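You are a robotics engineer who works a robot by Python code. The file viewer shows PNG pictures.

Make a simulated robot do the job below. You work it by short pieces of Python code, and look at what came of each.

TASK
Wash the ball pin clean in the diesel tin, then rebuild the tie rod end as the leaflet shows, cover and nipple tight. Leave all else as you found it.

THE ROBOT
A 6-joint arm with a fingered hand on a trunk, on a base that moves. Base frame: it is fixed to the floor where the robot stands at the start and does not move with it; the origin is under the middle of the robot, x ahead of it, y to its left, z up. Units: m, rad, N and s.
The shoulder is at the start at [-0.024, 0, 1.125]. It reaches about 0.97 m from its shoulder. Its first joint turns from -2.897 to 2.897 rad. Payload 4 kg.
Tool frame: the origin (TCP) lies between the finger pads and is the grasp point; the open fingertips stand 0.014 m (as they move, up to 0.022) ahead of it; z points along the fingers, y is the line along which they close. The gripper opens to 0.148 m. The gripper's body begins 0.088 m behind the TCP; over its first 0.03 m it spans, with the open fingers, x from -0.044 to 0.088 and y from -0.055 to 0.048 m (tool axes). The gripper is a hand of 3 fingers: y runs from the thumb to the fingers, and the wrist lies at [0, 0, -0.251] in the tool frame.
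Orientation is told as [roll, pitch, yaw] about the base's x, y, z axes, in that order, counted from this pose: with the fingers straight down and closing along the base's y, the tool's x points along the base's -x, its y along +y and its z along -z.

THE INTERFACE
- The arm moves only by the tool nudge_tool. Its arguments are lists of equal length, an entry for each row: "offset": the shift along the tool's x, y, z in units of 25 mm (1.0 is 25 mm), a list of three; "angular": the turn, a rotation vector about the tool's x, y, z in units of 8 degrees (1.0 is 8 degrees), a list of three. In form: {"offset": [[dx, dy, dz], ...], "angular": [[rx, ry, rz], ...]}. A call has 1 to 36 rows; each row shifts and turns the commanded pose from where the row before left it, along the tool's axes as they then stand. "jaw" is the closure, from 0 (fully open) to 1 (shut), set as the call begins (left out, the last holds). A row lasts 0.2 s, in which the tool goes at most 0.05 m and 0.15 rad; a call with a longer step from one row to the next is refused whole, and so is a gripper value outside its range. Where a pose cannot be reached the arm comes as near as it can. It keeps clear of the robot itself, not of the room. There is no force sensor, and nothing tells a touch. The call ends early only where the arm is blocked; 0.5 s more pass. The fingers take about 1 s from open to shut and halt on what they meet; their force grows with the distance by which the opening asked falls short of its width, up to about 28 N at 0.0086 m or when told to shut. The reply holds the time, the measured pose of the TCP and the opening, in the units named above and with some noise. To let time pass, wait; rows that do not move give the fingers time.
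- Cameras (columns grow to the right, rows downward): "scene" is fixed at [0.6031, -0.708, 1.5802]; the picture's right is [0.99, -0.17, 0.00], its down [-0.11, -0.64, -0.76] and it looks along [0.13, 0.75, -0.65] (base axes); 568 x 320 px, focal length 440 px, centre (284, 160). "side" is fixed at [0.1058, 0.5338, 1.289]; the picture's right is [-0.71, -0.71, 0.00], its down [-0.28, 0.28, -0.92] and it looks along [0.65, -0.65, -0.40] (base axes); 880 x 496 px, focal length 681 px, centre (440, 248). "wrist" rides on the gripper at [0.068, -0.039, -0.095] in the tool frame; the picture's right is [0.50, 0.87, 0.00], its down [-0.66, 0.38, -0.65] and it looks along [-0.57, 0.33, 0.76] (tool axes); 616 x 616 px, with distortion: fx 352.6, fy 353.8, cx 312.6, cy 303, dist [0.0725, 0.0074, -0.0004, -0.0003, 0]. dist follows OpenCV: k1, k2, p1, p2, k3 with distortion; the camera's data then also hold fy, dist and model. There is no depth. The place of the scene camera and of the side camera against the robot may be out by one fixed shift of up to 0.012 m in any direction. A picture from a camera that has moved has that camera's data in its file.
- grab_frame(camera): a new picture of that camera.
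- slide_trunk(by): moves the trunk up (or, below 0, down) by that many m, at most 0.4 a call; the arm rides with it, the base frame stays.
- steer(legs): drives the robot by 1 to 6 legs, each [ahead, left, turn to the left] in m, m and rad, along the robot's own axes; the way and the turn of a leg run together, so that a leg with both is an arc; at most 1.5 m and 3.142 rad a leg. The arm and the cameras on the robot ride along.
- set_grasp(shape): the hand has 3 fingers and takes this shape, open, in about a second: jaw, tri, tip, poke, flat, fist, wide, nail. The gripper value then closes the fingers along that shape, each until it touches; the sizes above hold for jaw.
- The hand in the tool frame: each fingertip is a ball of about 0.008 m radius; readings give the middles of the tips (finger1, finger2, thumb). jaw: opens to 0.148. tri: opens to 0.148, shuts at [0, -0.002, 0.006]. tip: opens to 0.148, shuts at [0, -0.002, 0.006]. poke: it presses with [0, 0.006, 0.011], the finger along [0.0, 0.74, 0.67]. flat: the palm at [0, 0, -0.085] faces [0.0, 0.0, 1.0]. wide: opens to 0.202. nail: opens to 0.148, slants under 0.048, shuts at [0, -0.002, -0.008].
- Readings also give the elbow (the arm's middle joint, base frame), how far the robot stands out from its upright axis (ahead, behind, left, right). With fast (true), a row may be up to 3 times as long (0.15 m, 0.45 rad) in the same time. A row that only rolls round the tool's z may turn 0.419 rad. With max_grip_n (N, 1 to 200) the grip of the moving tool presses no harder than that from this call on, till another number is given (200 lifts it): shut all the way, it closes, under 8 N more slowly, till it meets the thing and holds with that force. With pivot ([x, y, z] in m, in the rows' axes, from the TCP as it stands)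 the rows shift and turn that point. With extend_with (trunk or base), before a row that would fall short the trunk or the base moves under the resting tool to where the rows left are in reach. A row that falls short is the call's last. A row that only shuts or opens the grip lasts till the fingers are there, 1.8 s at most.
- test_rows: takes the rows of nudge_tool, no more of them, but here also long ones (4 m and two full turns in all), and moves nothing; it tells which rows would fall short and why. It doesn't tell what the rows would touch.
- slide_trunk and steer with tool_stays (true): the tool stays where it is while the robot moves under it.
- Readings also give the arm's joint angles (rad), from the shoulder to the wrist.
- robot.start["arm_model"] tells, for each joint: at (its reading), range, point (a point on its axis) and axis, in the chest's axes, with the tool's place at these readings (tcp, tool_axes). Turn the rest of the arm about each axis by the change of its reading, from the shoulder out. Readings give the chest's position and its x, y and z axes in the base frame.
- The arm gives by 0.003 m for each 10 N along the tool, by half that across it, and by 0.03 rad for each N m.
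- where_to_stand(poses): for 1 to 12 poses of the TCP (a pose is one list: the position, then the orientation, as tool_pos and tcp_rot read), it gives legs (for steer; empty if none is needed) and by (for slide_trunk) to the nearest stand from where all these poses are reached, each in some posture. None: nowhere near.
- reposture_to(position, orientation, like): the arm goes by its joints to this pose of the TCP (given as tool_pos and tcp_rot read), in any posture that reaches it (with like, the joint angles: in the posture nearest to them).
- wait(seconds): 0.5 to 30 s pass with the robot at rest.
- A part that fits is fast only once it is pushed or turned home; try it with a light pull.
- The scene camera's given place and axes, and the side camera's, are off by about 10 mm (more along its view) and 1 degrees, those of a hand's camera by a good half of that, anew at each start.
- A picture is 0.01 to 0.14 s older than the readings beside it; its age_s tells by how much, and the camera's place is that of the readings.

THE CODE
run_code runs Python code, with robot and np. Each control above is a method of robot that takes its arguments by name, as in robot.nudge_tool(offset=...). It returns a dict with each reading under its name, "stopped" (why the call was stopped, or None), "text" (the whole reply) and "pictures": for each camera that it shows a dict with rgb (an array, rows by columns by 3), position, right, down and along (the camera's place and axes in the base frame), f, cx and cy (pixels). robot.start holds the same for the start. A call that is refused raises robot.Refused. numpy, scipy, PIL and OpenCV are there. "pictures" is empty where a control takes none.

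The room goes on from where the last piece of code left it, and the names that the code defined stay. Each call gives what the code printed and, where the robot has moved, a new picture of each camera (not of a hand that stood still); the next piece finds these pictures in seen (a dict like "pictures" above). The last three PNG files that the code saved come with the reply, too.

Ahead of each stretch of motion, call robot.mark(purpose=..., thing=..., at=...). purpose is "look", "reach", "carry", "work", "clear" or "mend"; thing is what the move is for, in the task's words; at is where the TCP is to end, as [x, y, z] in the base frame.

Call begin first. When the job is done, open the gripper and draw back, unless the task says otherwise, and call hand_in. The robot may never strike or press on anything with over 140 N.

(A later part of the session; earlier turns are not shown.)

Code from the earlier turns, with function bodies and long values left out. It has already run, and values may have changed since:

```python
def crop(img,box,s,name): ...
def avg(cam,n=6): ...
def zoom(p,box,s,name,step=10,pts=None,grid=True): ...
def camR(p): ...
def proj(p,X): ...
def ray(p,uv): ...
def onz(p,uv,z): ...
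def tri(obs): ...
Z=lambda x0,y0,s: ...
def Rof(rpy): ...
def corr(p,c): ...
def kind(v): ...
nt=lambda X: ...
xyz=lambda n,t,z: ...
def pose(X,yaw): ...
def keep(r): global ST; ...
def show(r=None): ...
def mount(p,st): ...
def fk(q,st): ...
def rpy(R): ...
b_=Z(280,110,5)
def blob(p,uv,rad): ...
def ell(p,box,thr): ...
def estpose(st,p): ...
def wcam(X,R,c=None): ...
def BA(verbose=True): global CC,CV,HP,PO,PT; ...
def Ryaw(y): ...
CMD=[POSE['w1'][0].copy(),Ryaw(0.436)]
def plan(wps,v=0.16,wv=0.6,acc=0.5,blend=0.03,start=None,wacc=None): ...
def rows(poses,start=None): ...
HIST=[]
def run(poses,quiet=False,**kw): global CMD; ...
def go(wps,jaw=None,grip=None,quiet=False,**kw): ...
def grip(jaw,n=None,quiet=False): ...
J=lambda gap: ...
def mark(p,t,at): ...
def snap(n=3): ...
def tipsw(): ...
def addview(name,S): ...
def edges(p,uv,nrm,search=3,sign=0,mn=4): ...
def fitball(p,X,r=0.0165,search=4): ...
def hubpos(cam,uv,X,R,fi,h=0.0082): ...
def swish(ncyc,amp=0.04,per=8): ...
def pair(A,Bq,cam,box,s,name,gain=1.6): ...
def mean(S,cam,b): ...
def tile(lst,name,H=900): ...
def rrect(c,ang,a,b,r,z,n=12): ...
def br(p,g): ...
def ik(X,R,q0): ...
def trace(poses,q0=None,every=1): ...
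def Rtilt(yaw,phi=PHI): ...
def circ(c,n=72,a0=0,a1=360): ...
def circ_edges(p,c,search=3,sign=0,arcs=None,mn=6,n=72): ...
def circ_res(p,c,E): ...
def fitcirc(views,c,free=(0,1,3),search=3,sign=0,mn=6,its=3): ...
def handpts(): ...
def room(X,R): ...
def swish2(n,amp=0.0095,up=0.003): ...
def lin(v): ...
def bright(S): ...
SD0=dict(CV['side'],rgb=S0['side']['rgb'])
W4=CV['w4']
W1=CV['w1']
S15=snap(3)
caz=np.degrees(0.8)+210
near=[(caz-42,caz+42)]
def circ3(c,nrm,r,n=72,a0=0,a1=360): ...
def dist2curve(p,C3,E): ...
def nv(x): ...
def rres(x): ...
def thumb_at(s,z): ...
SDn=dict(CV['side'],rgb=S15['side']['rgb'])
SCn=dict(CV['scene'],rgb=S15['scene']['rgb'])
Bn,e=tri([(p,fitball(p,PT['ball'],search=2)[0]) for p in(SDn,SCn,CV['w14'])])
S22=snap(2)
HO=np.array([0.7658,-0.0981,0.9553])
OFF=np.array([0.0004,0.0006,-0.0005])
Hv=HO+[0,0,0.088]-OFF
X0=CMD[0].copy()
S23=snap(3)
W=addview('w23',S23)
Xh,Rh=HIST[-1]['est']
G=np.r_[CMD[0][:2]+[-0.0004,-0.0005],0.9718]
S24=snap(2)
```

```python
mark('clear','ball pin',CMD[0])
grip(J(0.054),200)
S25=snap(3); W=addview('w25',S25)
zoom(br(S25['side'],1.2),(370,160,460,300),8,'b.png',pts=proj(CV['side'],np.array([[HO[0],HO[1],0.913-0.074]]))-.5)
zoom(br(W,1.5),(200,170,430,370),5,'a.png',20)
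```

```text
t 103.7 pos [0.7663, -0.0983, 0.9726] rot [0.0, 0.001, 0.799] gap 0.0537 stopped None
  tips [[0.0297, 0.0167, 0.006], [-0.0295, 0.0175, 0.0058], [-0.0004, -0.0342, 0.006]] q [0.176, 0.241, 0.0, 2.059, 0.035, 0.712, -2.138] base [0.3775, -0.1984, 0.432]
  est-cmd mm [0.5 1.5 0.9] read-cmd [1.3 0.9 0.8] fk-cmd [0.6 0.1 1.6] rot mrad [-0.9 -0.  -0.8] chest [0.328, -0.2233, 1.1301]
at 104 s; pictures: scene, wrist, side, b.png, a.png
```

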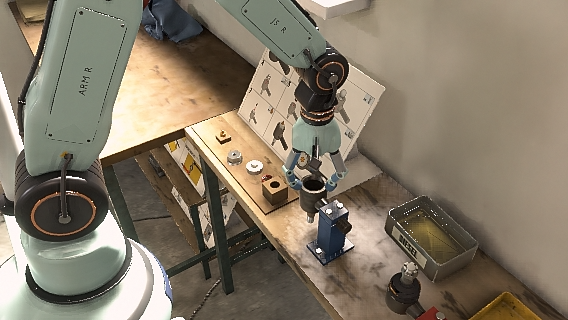

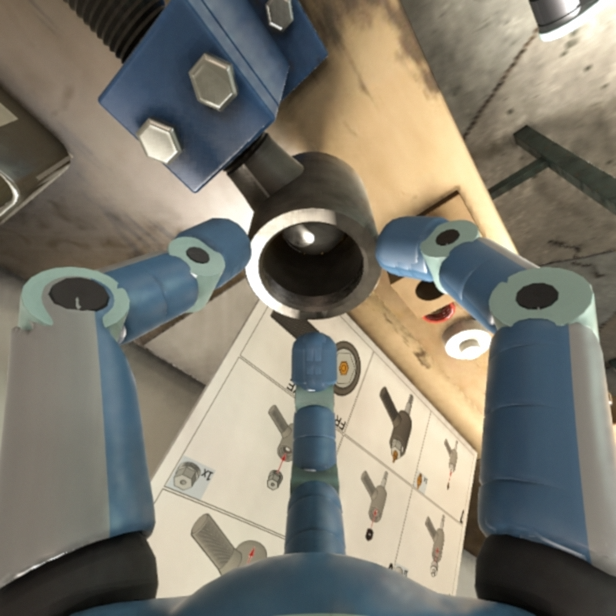

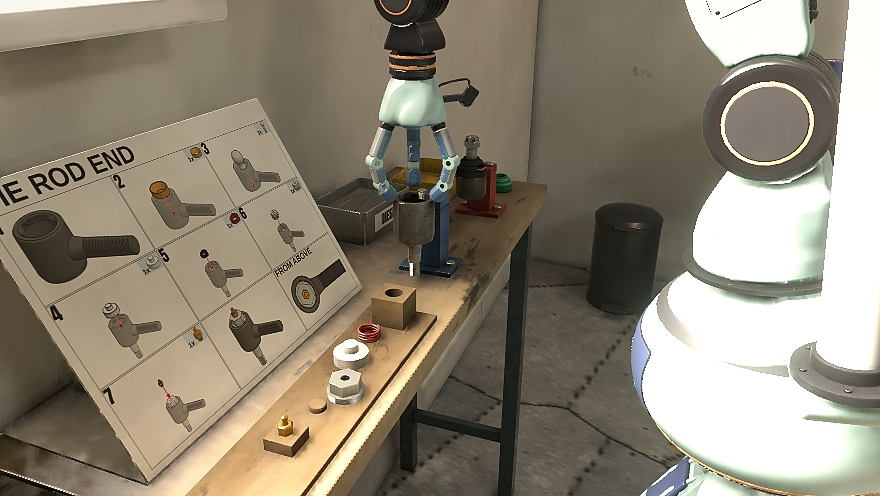

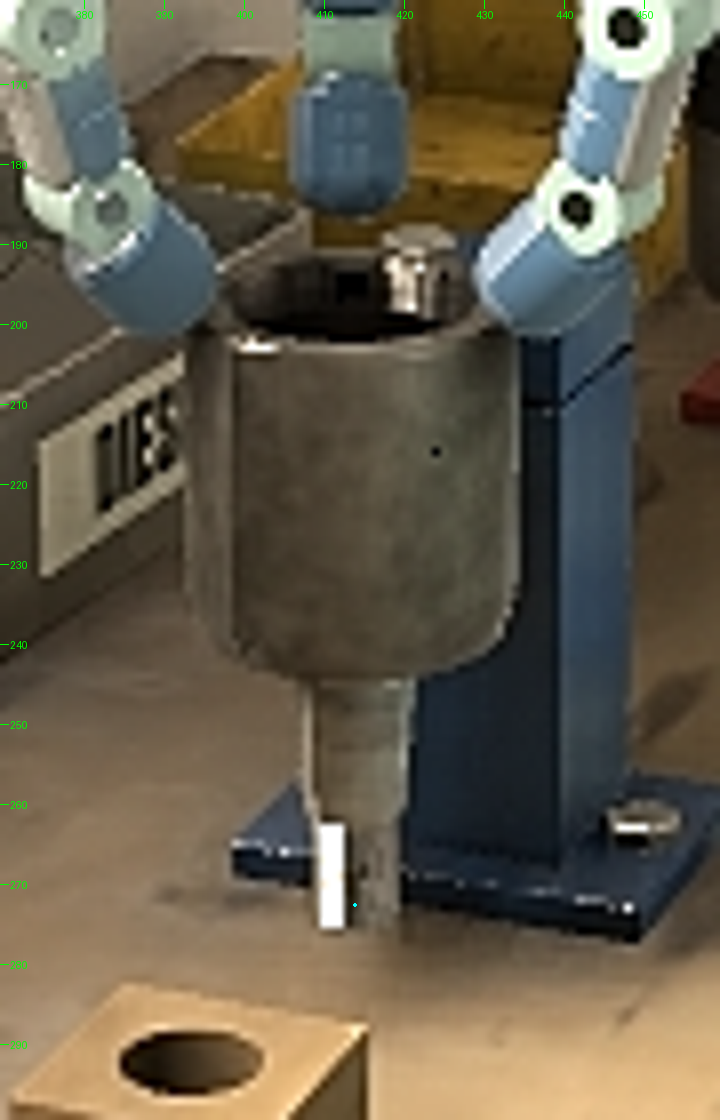

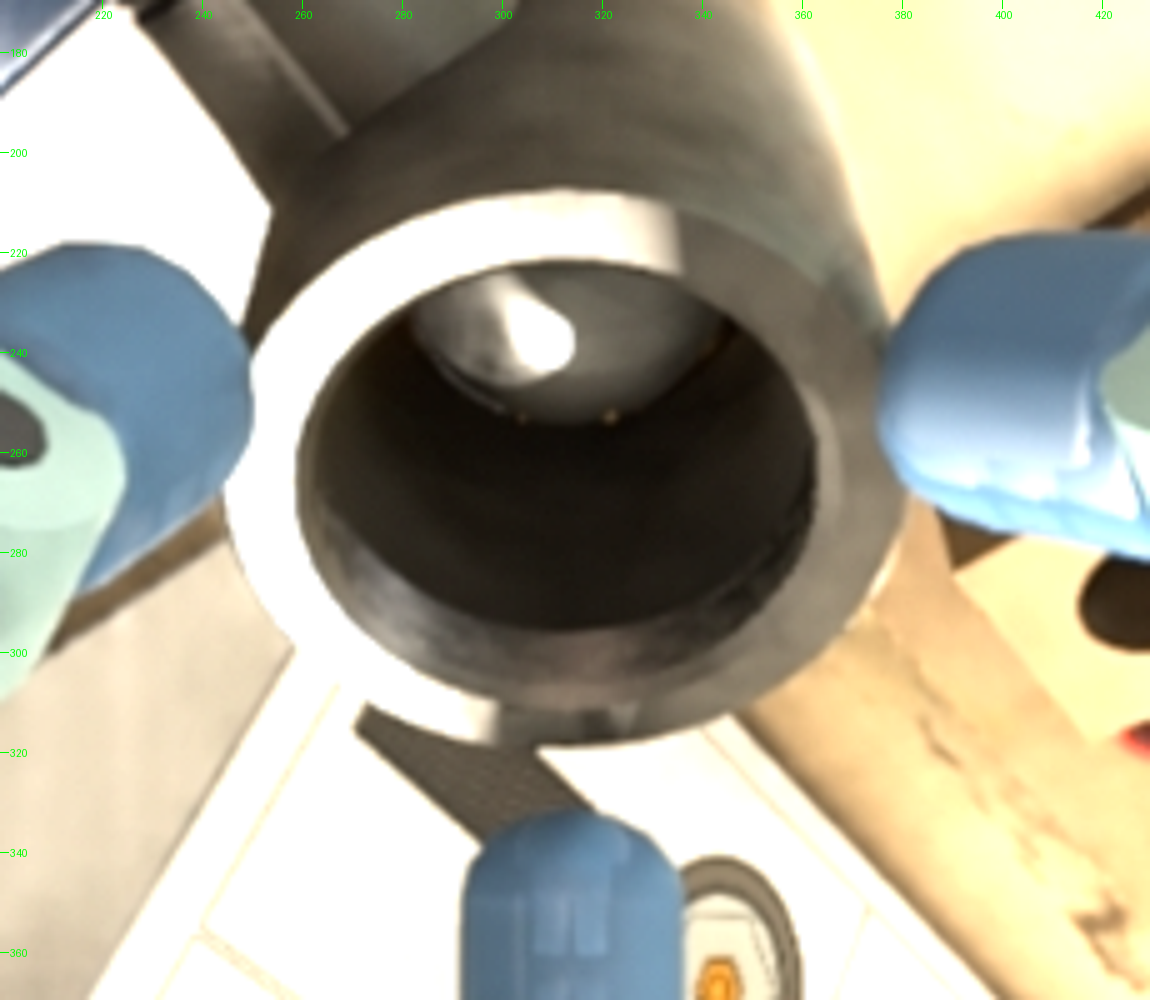

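```python
ZB=0.8273
b4=Z(320,150,4.6); sc_=Z(318,315,13)
SDb=dict(CV['side'],rgb=S25['side']['rgb'])
Xs,e=tri([(W4,b4(430,303)),(SD0,sc_(428,470)),(W1,b_(758,701))]); print('seat top',Xs,e)
SEAT,n_,e=fitcirc([(W4,[(170,380)]),(W1,None),(SD0,[(60,240)])],np.r_[Xs,0.020],free=(0,1,2,3),search=2.5,sign=-1); print(SEAT,n_,e)
print('seat wrist only',fitcirc([(W4,[(170,380)])],SEAT,sign=-1),fitcirc([(W1,None)],SEAT,sign=-1),fitcirc([(CV['w22'],[(90,330)])],SEAT,sign=-1))
Xp,e=tri([(W4,b4(174,178)),(SD0,sc_(661,180))]); print('spring top',Xp,e)
SPR=np.r_[Xp,0.0135]
COV=PT['coverhole'].copy()
pts=np.vstack([circ(SEAT,36),circ(np.r_[SEAT[:2],ZB,SEAT[3]],36),circ(np.r_[SEAT[:2],SEAT[2]+0.008,0.008],18),circ(np.r_[SEAT[:2],SEAT[2],0.008],18),circ(SPR,24),circ(np.r_[SPR[:2],ZB,SPR[3]],24),circ(np.r_[COV[:2],ZB,0.0205],36),circ(np.r_[COV[:2],ZB+0.008,0.0205],36),circ(np.r_[COV,0.0049],12)])
zoom(SD0,(318,315,392,410),13,'c.png',pts=proj(SD0,pts)-.5)
zoom(W4,(330,155,520,260),7,'b.png',20,pts=proj(W4,pts)-.5)
zoom(CV['w22'],(360,285,470,385),9,'a.png',20,pts=proj(CV['w22'],pts)-.5)
```

```text
seat top [0.6628 0.1006 0.8416] [array([0.3, 1.7]), array([0.8, 0.3]), array([-0.5, -0.4])]
[0.6632 0.1014 0.8423 0.021 ] 143 0.2
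seat wrist only (array([0.6634, 0.1007, 0.8423, 0.0207]), 39, np.float64(0.09)) (array([0.663 , 0.1016, 0.8423, 0.0209]), 72, np.float64(0.1)) (array([0.6639, 0.1016, 0.8423, 0.0209]), 48, np.float64(0.1))
spring top [0.6893 0.0519 0.8402] [array([-0.1,  0.5]), array([0.3, 0.1])]
at 104 s; pictures: c.png, b.png, a.png
```

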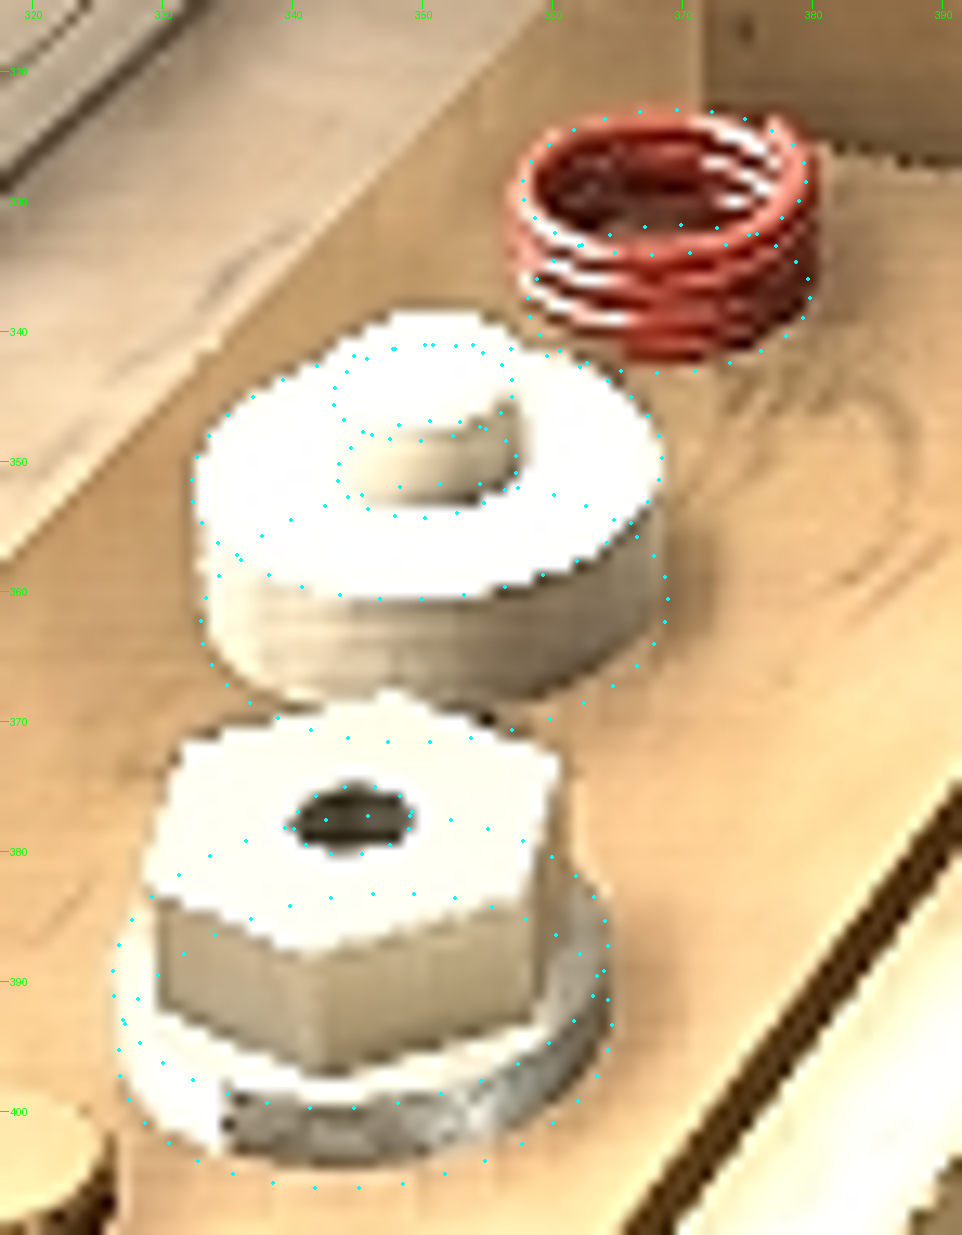

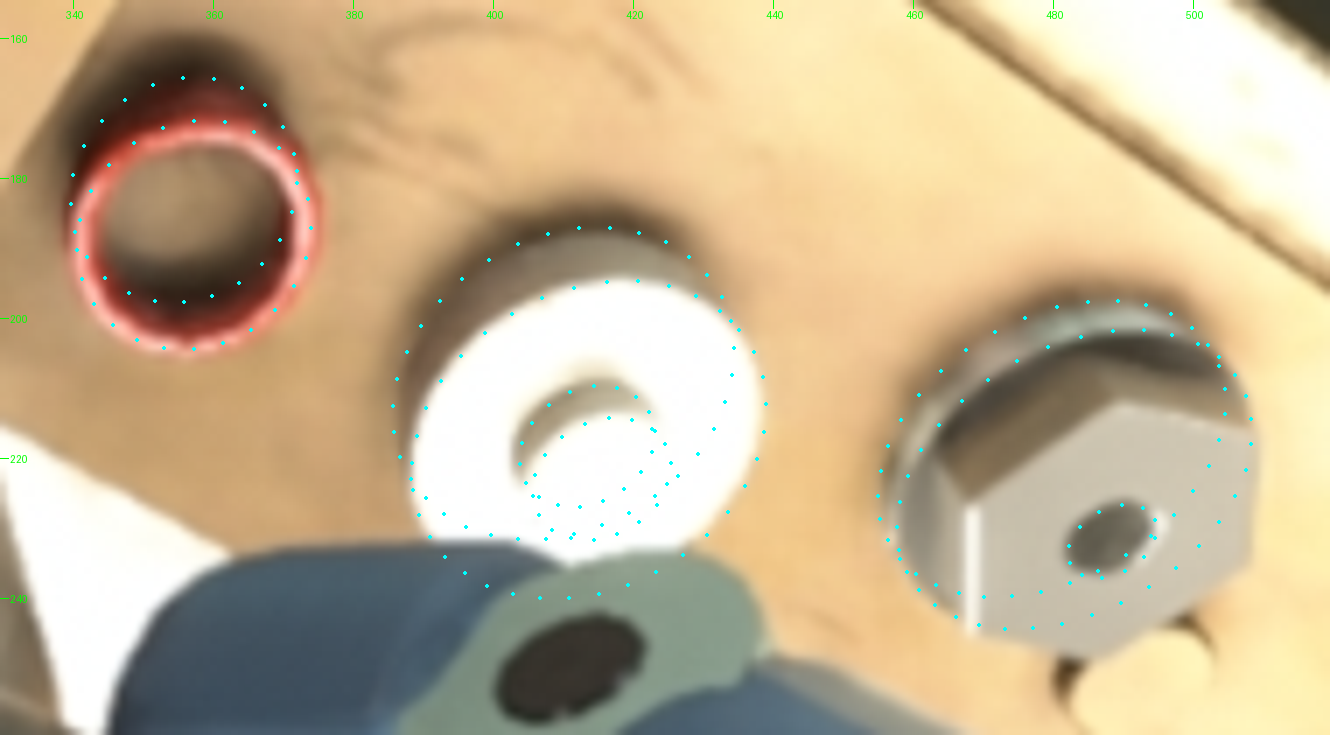

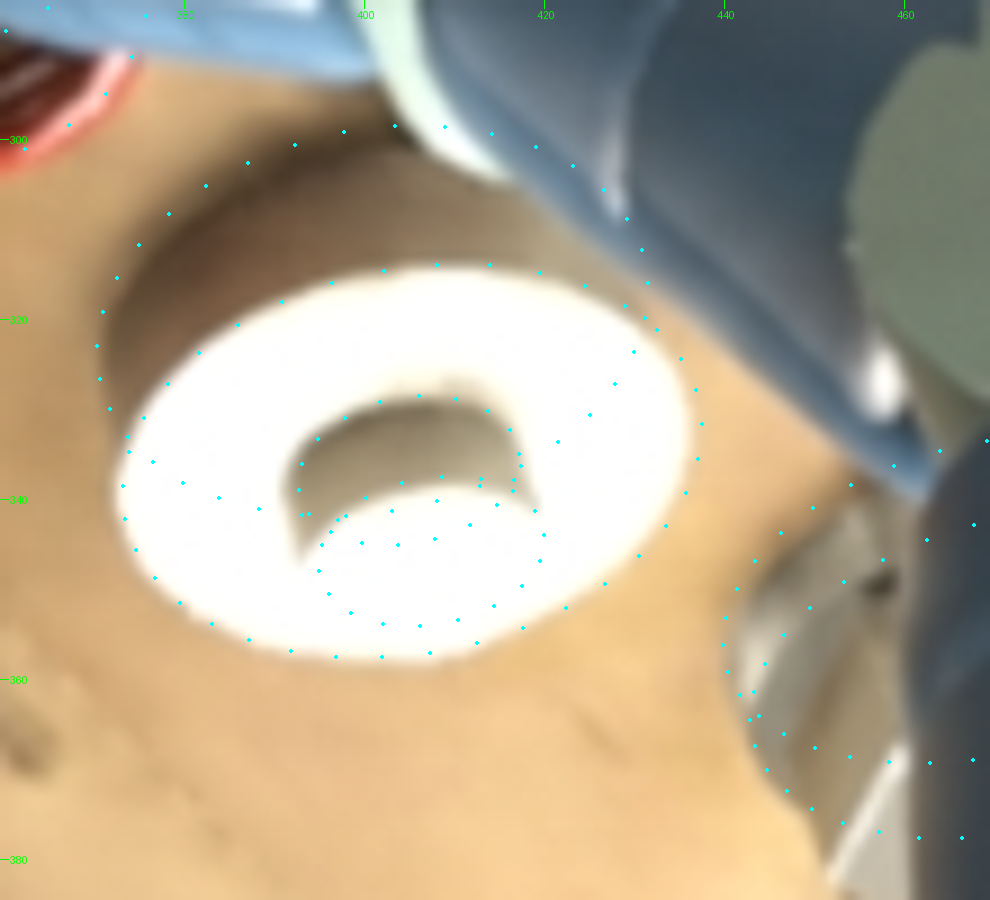

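```python
SEAT=np.array([0.6633,0.1012,0.8418,0.0203]); OFF=np.array([0.0006,0.0007,0.0])
Hv=np.r_[SEAT[:2],0.874]-OFF
mark('reach','upper seat (white)',np.r_[SEAT[:2],0.8585])
X0=CMD[0].copy()
go([(X0+[0,0,0.022],None),(xyz(0.648,0.21,0.965),None),(Hv+[0,0,0.035],None),(Hv,None)],v=0.16,acc=0.35,blend=[0.015,0.05,0.02],jaw=J(0.03))
S26=snap(3); W=addview('w26',S26)
Xh,Rh=HIST[-1]['est']
SDn=dict(CV['side'],rgb=S26['side']['rgb'])
print(fitcirc([(W,[(caz-45,caz+45),(caz+95,caz+150),(caz-150,caz-95)])],SEAT,search=4,sign=0),Xh)
pts=np.vstack([circ(SEAT,36),circ(np.r_[SEAT[:2],SEAT[2]+0.0072,0.0085],18),circ(np.r_[SEAT[:2],SEAT[2],0.0085],18),tipsw()])
zoom(W,(200,170,430,370),5.5,'a.png',20,pts=proj(W,pts)-.5)
zoom(SDn,(300,290,400,390),11,'b.png',pts=proj(SDn,tipsw())-.5)
```

```text
t 106.5 pos [0.6656, 0.1042, 0.875] rot [0.0, 0.001, 0.799] gap 0.0295 stopped None
  tips [[0.0197, 0.0108, 0.0059], [-0.021, 0.0113, 0.0059], [-0.0003, -0.0232, 0.0053]] q [-0.358, 0.478, 0.0, 2.049, -0.098, 0.494, -1.496] base [0.3774, -0.1984, 0.432]
  est-cmd mm [2.4 3.2 1.5] read-cmd [2.9 3.7 1. ] fk-cmd [1.5 0.8 1.4] rot mrad [-0.7 -0.4 -0.4] chest [0.328, -0.2232, 1.1301]
(array([0.6636, 0.1026, 0.8418, 0.0205]), 26, np.float64(0.07)) [0.6651 0.1037 0.8755]
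at 107 s; pictures: scene, wrist, side, a.png, b.png
```

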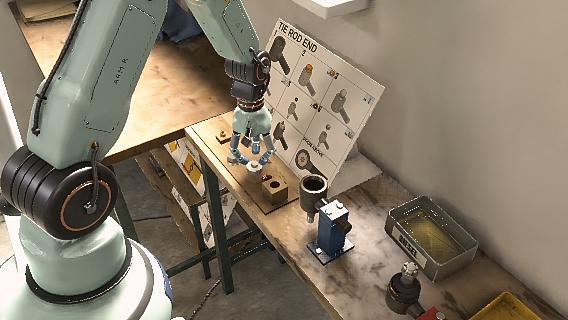

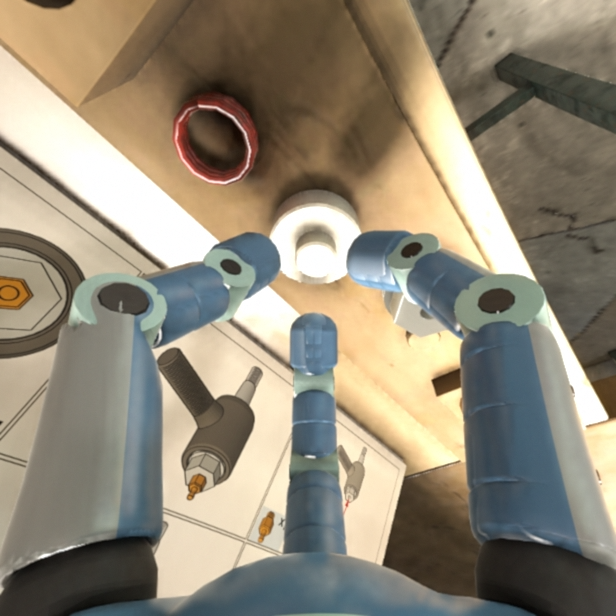

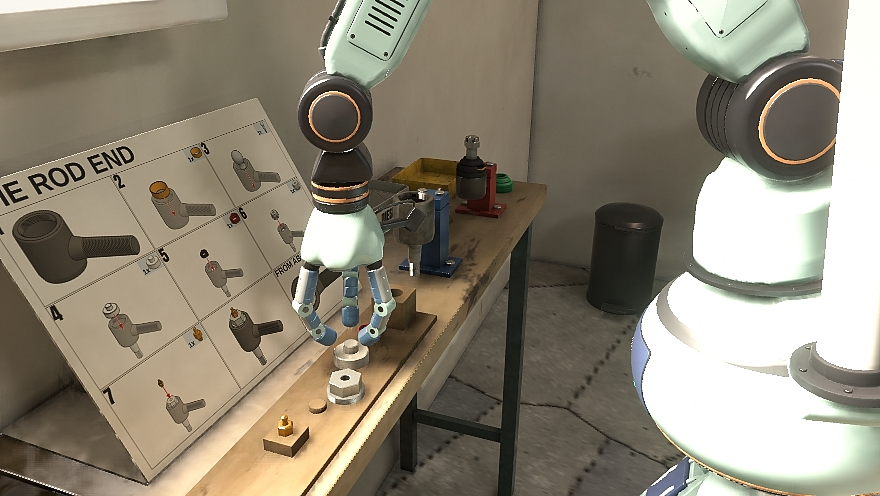

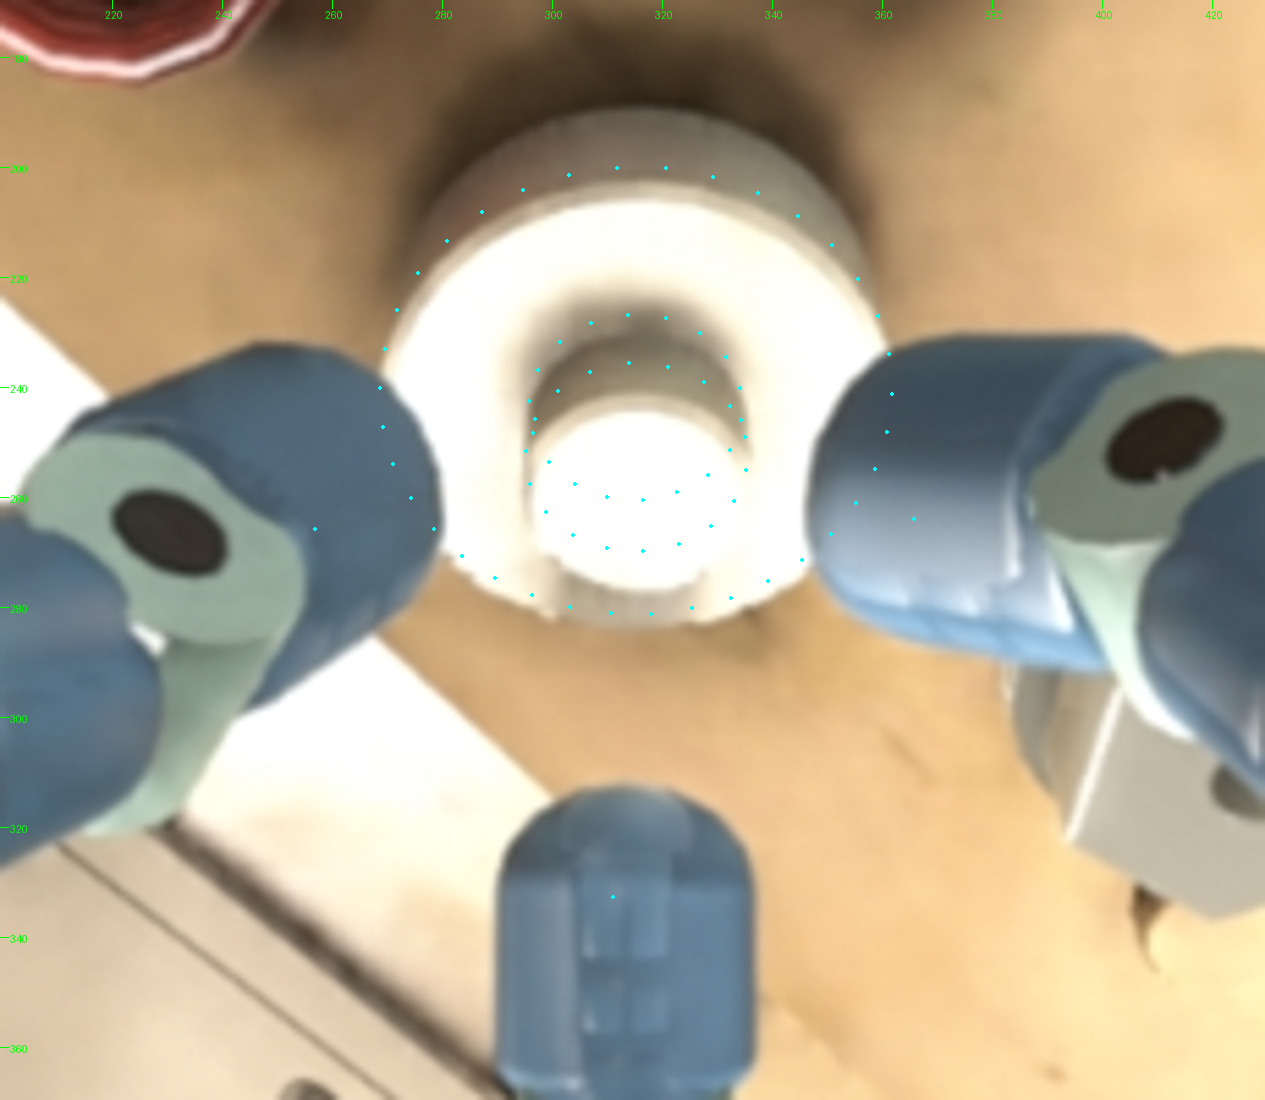

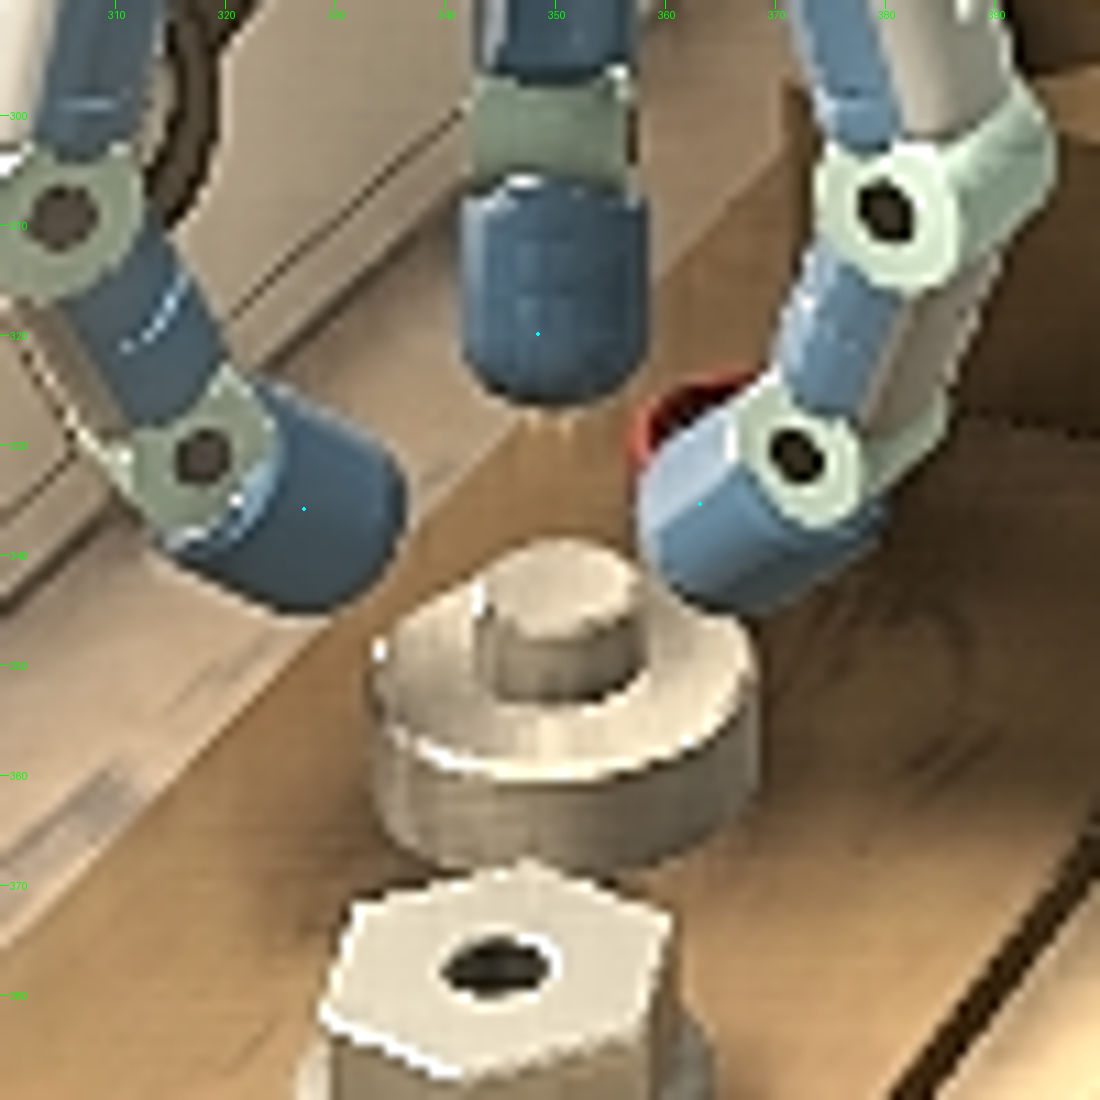

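```python
G=np.r_[CMD[0][:2]+[-0.0013,-0.0010],0.8573]
mark('reach','upper seat (white)',G)
go([(G,None)],v=0.04,acc=0.2)
grip(1,7)
S27=snap(2)
mark('carry','upper seat (white)',HO+[0,0,0.016])
go([(G+[0,0,0.025],None)],v=0.06,acc=0.2)
S28=snap(2)
pair(S27,S28,'wrist',(230,190,400,370),4,'a.png',1.0)
pair(S27,S28,'side',(310,300,395,385),8,'b.png',1.0)
```

```text
t 107.6 pos [0.662, 0.1013, 0.8586] rot [0.0, 0.001, 0.799] gap 0.0295 stopped None
  tips [[0.0197, 0.0108, 0.0059], [-0.021, 0.0113, 0.0059], [-0.0003, -0.0232, 0.0053]] q [-0.356, 0.511, 0.0, 2.054, -0.105, 0.454, -1.487] base [0.3774, -0.1984, 0.432]
  est-cmd mm [1.2 2.1 1.4] read-cmd [0.6 1.8 1.3] fk-cmd [2.  0.8 2.7] rot mrad [-0.9 -0.2 -1. ] chest [0.328, -0.2233, 1.1301]
t 108.9 pos [0.6619, 0.1013, 0.8587] rot [0.0, 0.001, 0.799] gap 0.0139 stopped None
  tips [[0.0121, 0.007, 0.0045], [-0.0129, 0.0077, 0.0059], [0.0004, -0.0139, 0.0059]] q [-0.356, 0.511, 0.0, 2.056, -0.106, 0.452, -1.487] base [0.3775, -0.1984, 0.432]
  est-cmd mm [1.1 2.1 1.4] read-cmd [0.5 1.8 1.4] fk-cmd [1.6 0.4 2.3] rot mrad [-0.7 -0.4 -1. ] chest [0.328, -0.2233, 1.1301]
t 110.8 pos [0.6638, 0.1006, 0.8821] rot [0.0, 0.001, 0.799] gap 0.0138 stopped None
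  tips [[0.0121, 0.007, 0.0045], [-0.0129, 0.0077, 0.0059], [0.0004, -0.0139, 0.0059]] q [-0.358, 0.456, 0.0, 2.058, -0.096, 0.506, -1.496] base [0.3775, -0.1984, 0.432]
  est-cmd mm [2.1 1.4 0.4] read-cmd [ 2.4  1.1 -0.2] fk-cmd [ 1.4 -0.2  0.9] rot mrad [-0.6  0.7 -1.3] chest [0.3281, -0.2232, 1.1301]
at 111 s; pictures: scene, wrist, side, a.png, b.png
```

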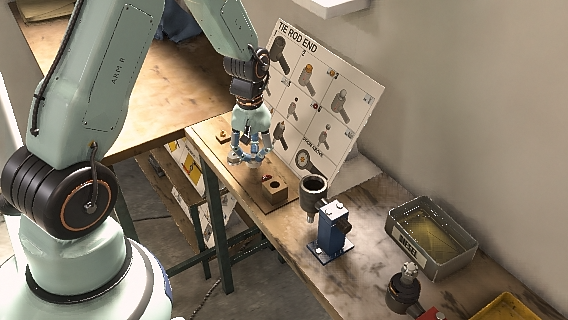

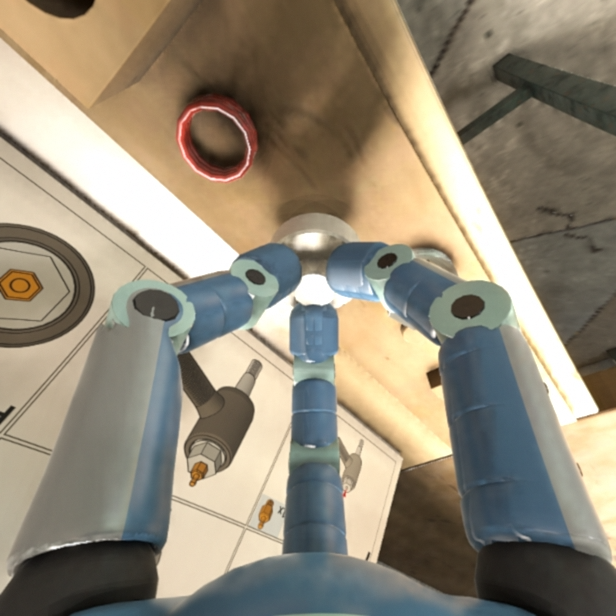

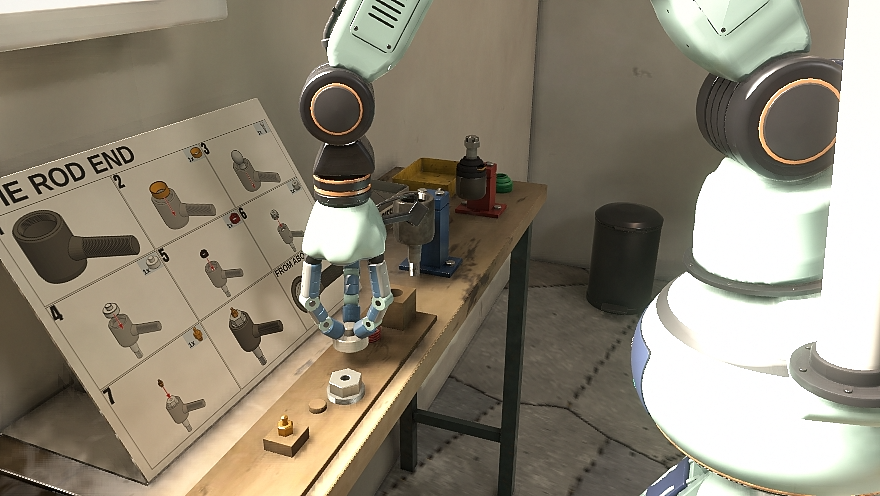

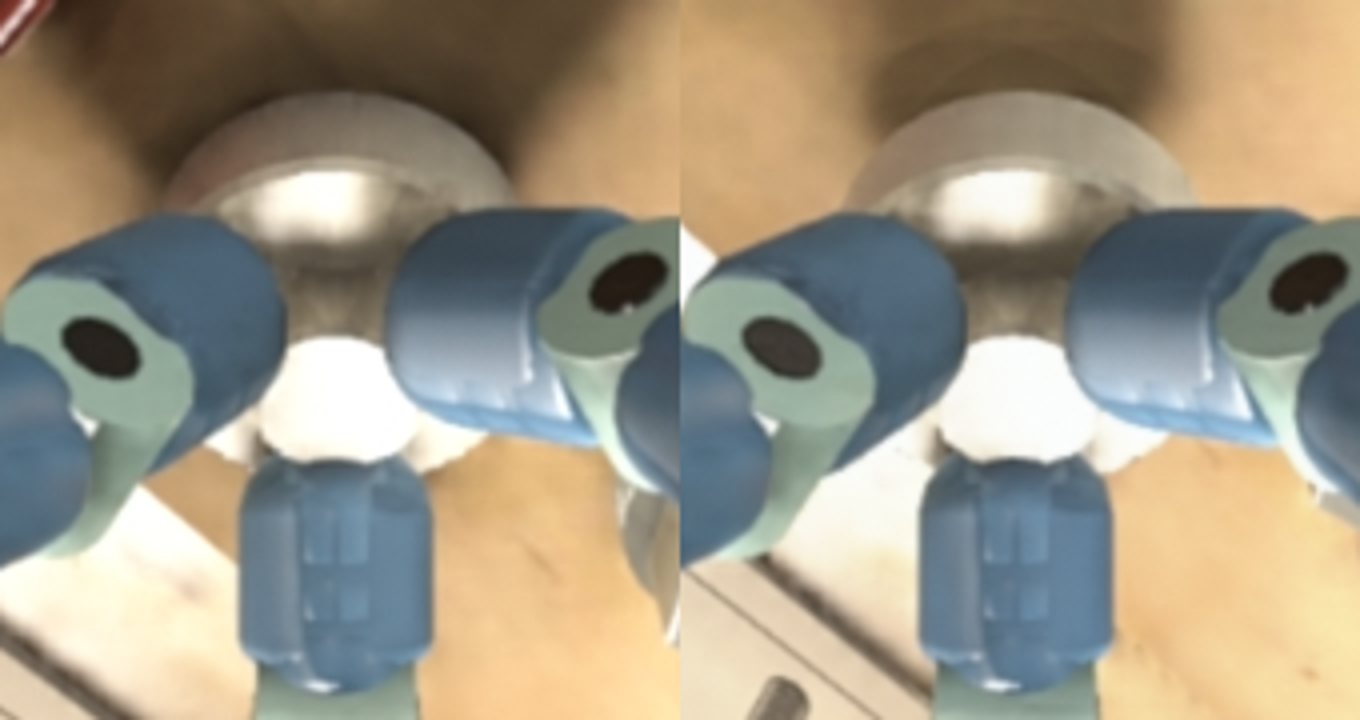

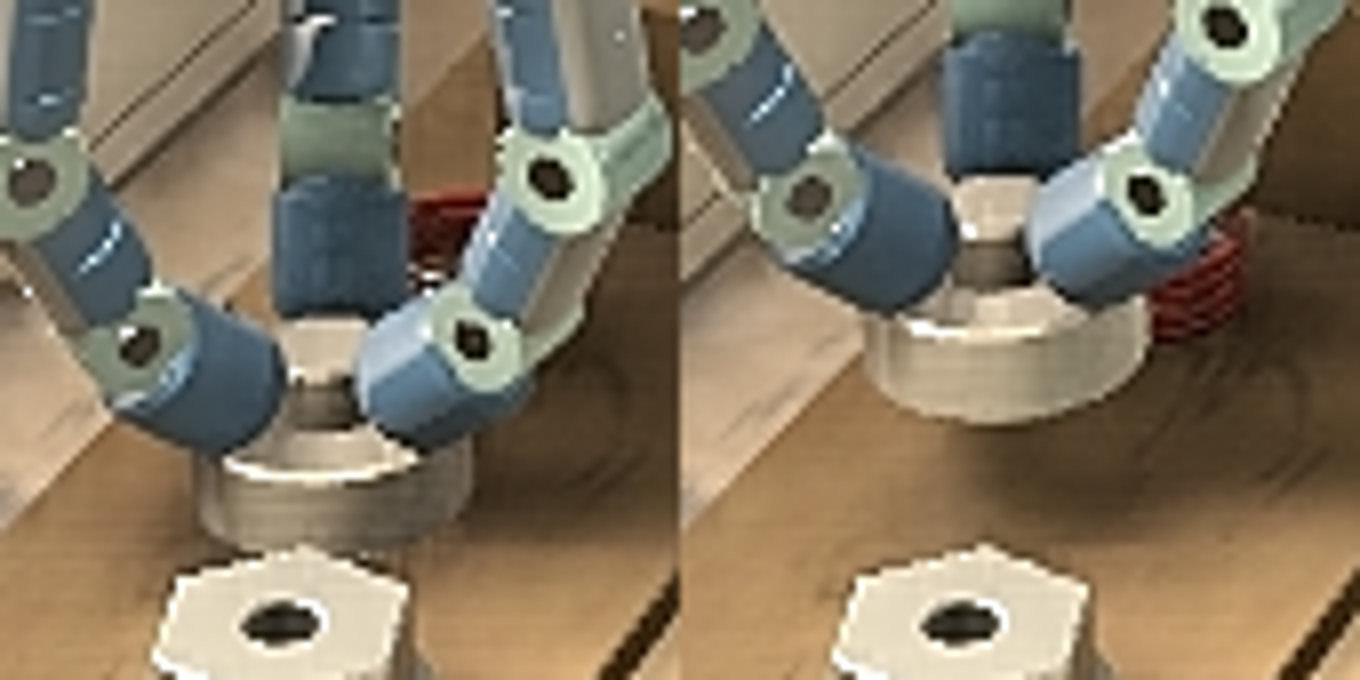

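```python
Hv=np.array([0.7655,-0.0992,0.9915])
mark('carry','upper seat (white)',HO+[0,0,0.017])
X0=CMD[0].copy()
go([(X0+[0,0,0.04],None),(xyz(0.65,0.30,1.015),None),(Hv+[0,0,0.025],None),(Hv,None)],v=0.15,acc=0.3,blend=[0.03,0.06,0.018])
S29=snap(3); W=addview('w29',S29)
Xh,Rh=HIST[-1]['est']
rim=np.r_[HO,0.0221]; rimo=np.r_[HO,0.0276]
print('rim in',fitcirc([(W,near)],rim,free=(0,1),search=3,mn=3))
print('rim out',fitcirc([(W,[(caz-45,caz+50)])],rimo,free=(0,1),search=3,mn=3))
sb_=np.r_[Xh[:2],Xh[2]-0.031,0.0203]
print('seat bottom',fitcirc([(W,[(caz-50,caz+50)])],sb_,free=(0,1),search=4,sign=-1),Xh)
print('seat top',fitcirc([(W,[(caz-30,caz+30),(caz+118,caz+145),(caz-145,caz-118)])],np.r_[Xh[:2],Xh[2]-0.0172,0.0203],free=(0,1),search=3))
zoom(br(W,1.3),(220,160,410,330),6.5,'a.png',20,pts=proj(W,np.vstack([circ(rim,36),circ(sb_,36)]))-.5)
zoom(S29['side'],(380,160,450,225),15,'b.png')
```

```text
t 113.7 pos [0.7657, -0.098, 0.9922] rot [0.002, 0.001, 0.799] gap 0.0134 stopped None
  tips [[0.0118, 0.0071, 0.007], [-0.0121, 0.0067, 0.0058], [0.0004, -0.0139, 0.0059]] q [0.178, 0.206, 0.0, 2.039, 0.035, 0.766, -2.138] base [0.3774, -0.1984, 0.432]
  est-cmd mm [0.8 1.6 1.6] read-cmd [0.2 1.2 0.7] fk-cmd [1.1 0.4 2. ] rot mrad [ 0.4  2.  -0.3] chest [0.328, -0.2233, 1.1301]
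rim in (array([ 0.7654, -0.0978,  0.9553,  0.0221]), 15, np.float64(0.24))
rim out (array([ 0.7659, -0.0973,  0.9553,  0.0276]), 15, np.float64(0.09))
seat bottom (array([ 0.7662, -0.0963,  0.9621,  0.0203]), 16, np.float64(0.15)) [ 0.7663 -0.0976  0.9931]
seat top (array([ 0.7664, -0.0969,  0.9759,  0.0203]), 5, np.float64(0.1))
at 114 s; pictures: scene, wrist, side, a.png, b.png
```

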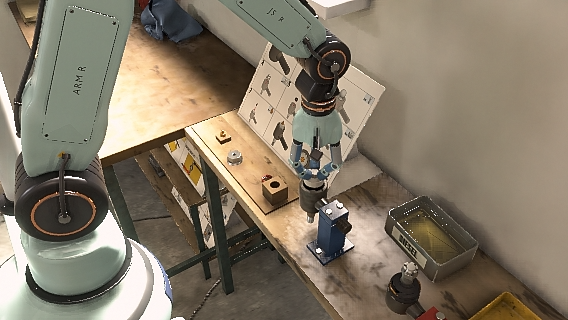

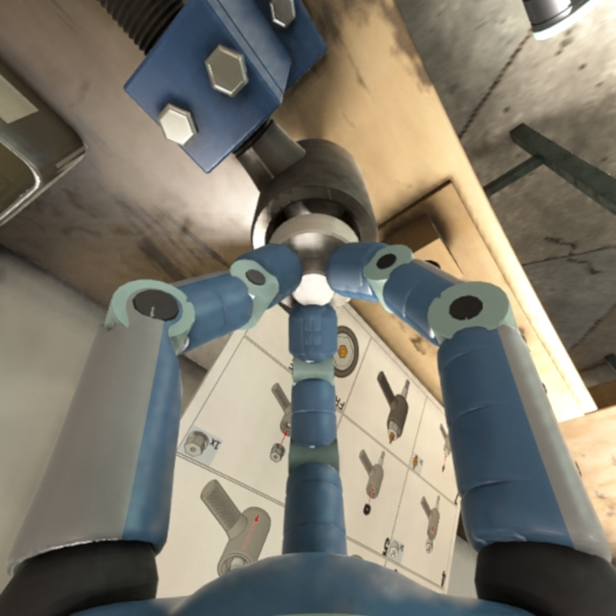

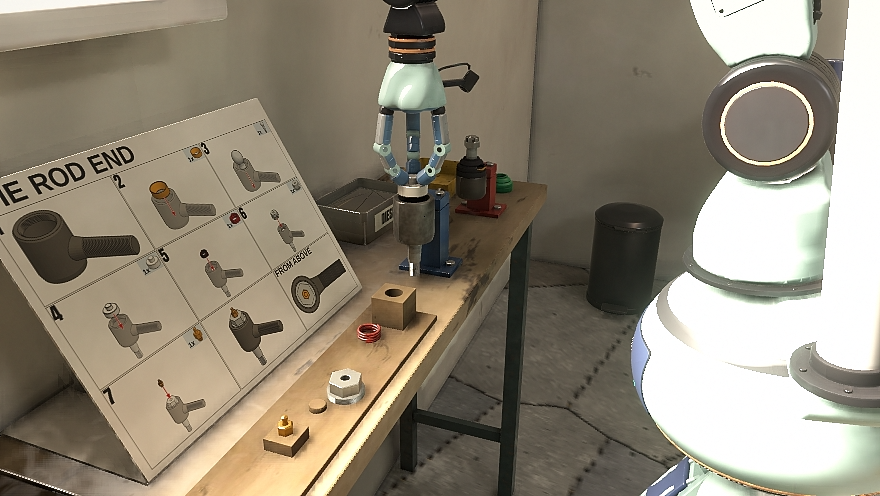

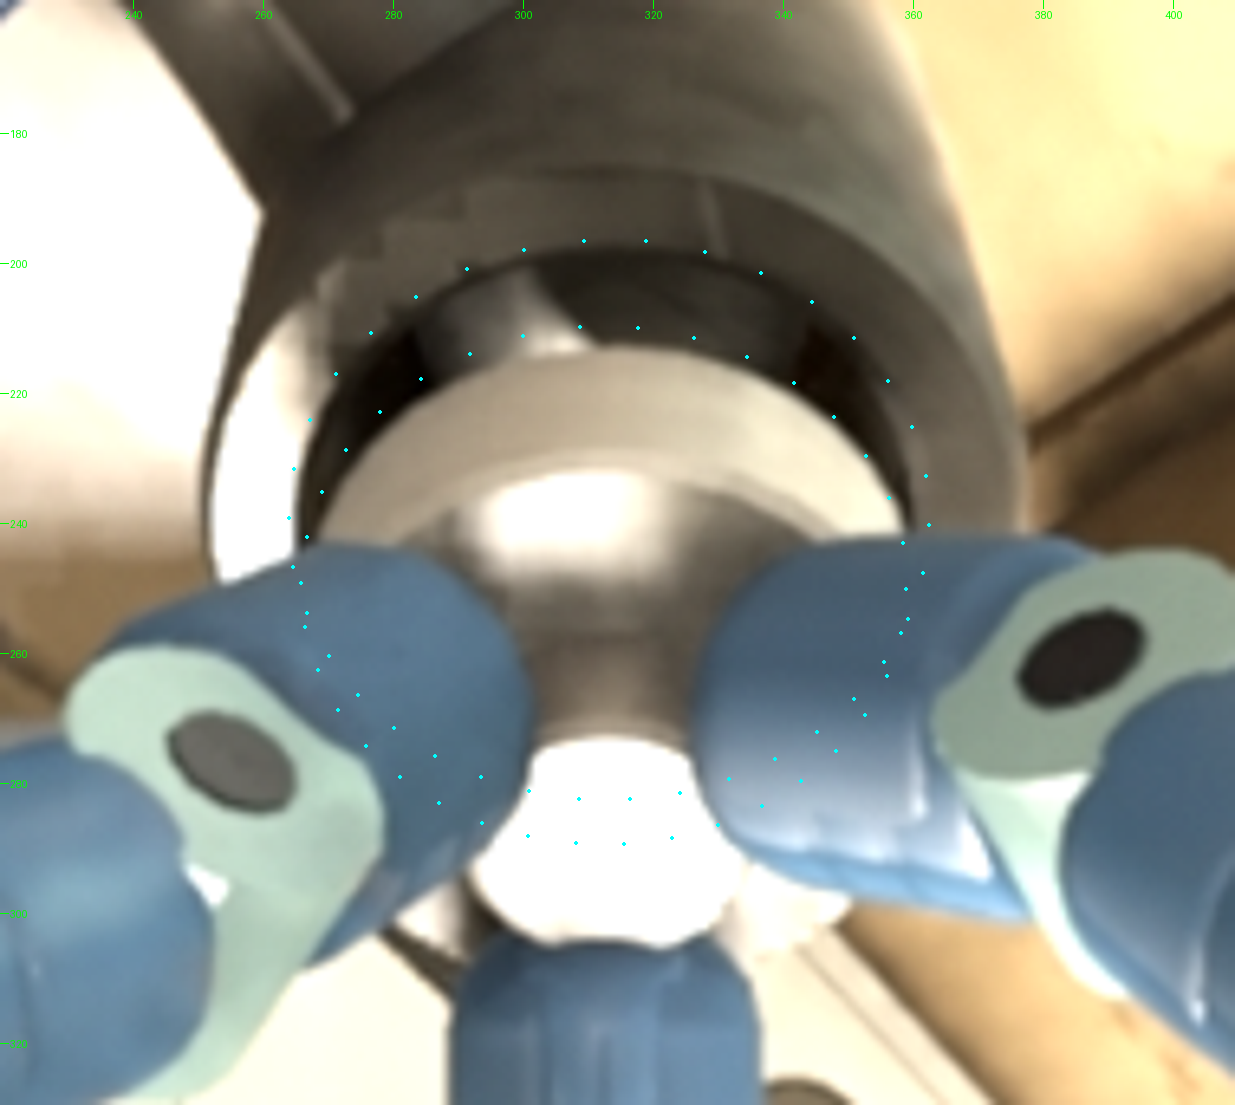

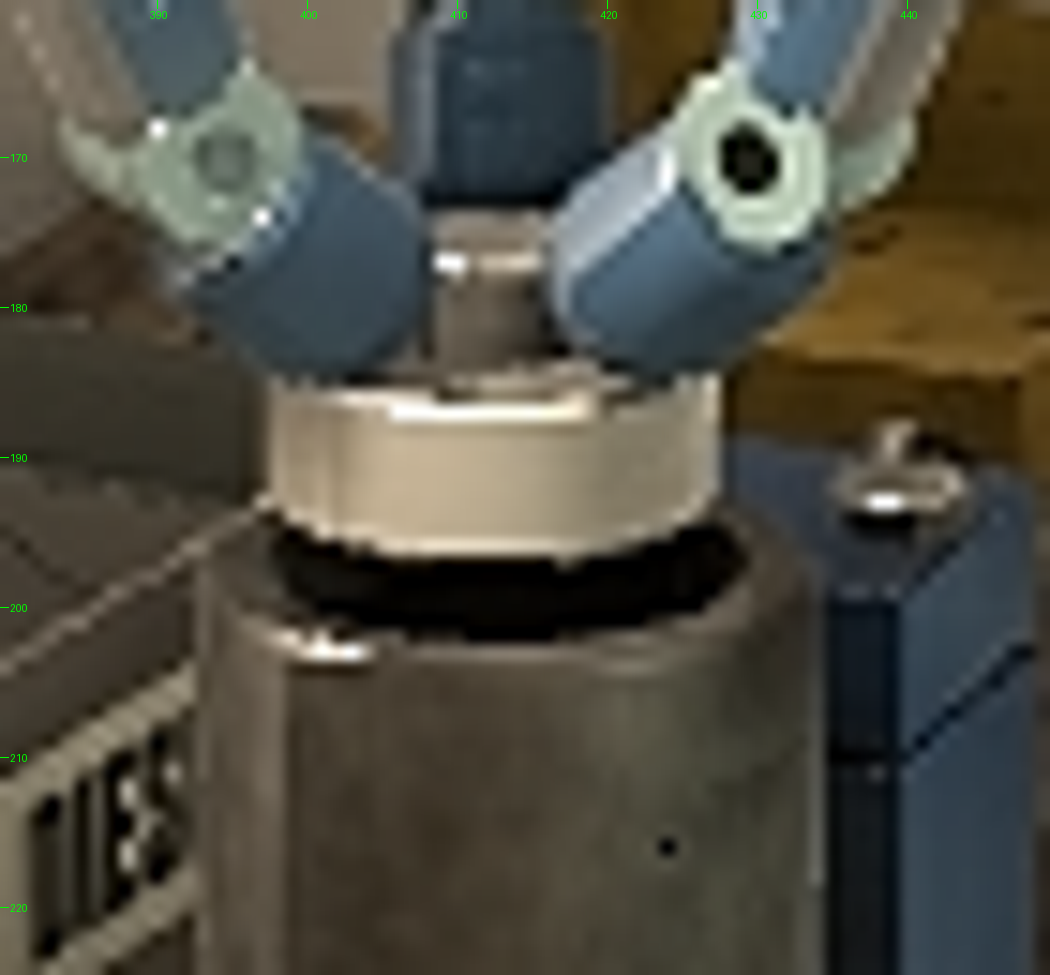

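```python
G=np.r_[CMD[0][:2]+[-0.0007,-0.0011],0.9718]
mark('carry','upper seat (white)',G)
go([(np.r_[G[:2],0.9885],None),(G,None)],v=0.02,acc=0.1,blend=0.001)
S30=snap(2)
pair(S29,S30,'wrist',(230,170,400,340),4,'a.png',1.2)
pair(S29,S30,'side',(380,160,450,225),9,'b.png',1.0)
```

```text
t 115.0 pos [0.7658, -0.0994, 0.9731] rot [0.0, 0.001, 0.799] gap 0.0134 stopped None
  tips [[0.0118, 0.0071, 0.007], [-0.0121, 0.0067, 0.0058], [0.0004, -0.0139, 0.0059]] q [0.178, 0.239, 0.0, 2.059, 0.035, 0.712, -2.138] base [0.3775, -0.1984, 0.432]
  est-cmd mm [1.  1.3 1.3] read-cmd [1.  0.9 1.3] fk-cmd [1.4 0.5 2.4] rot mrad [-0.8  1.1 -0.6] chest [0.3281, -0.2233, 1.1301]
at 115 s; pictures: scene, wrist, side, a.png, b.png
```

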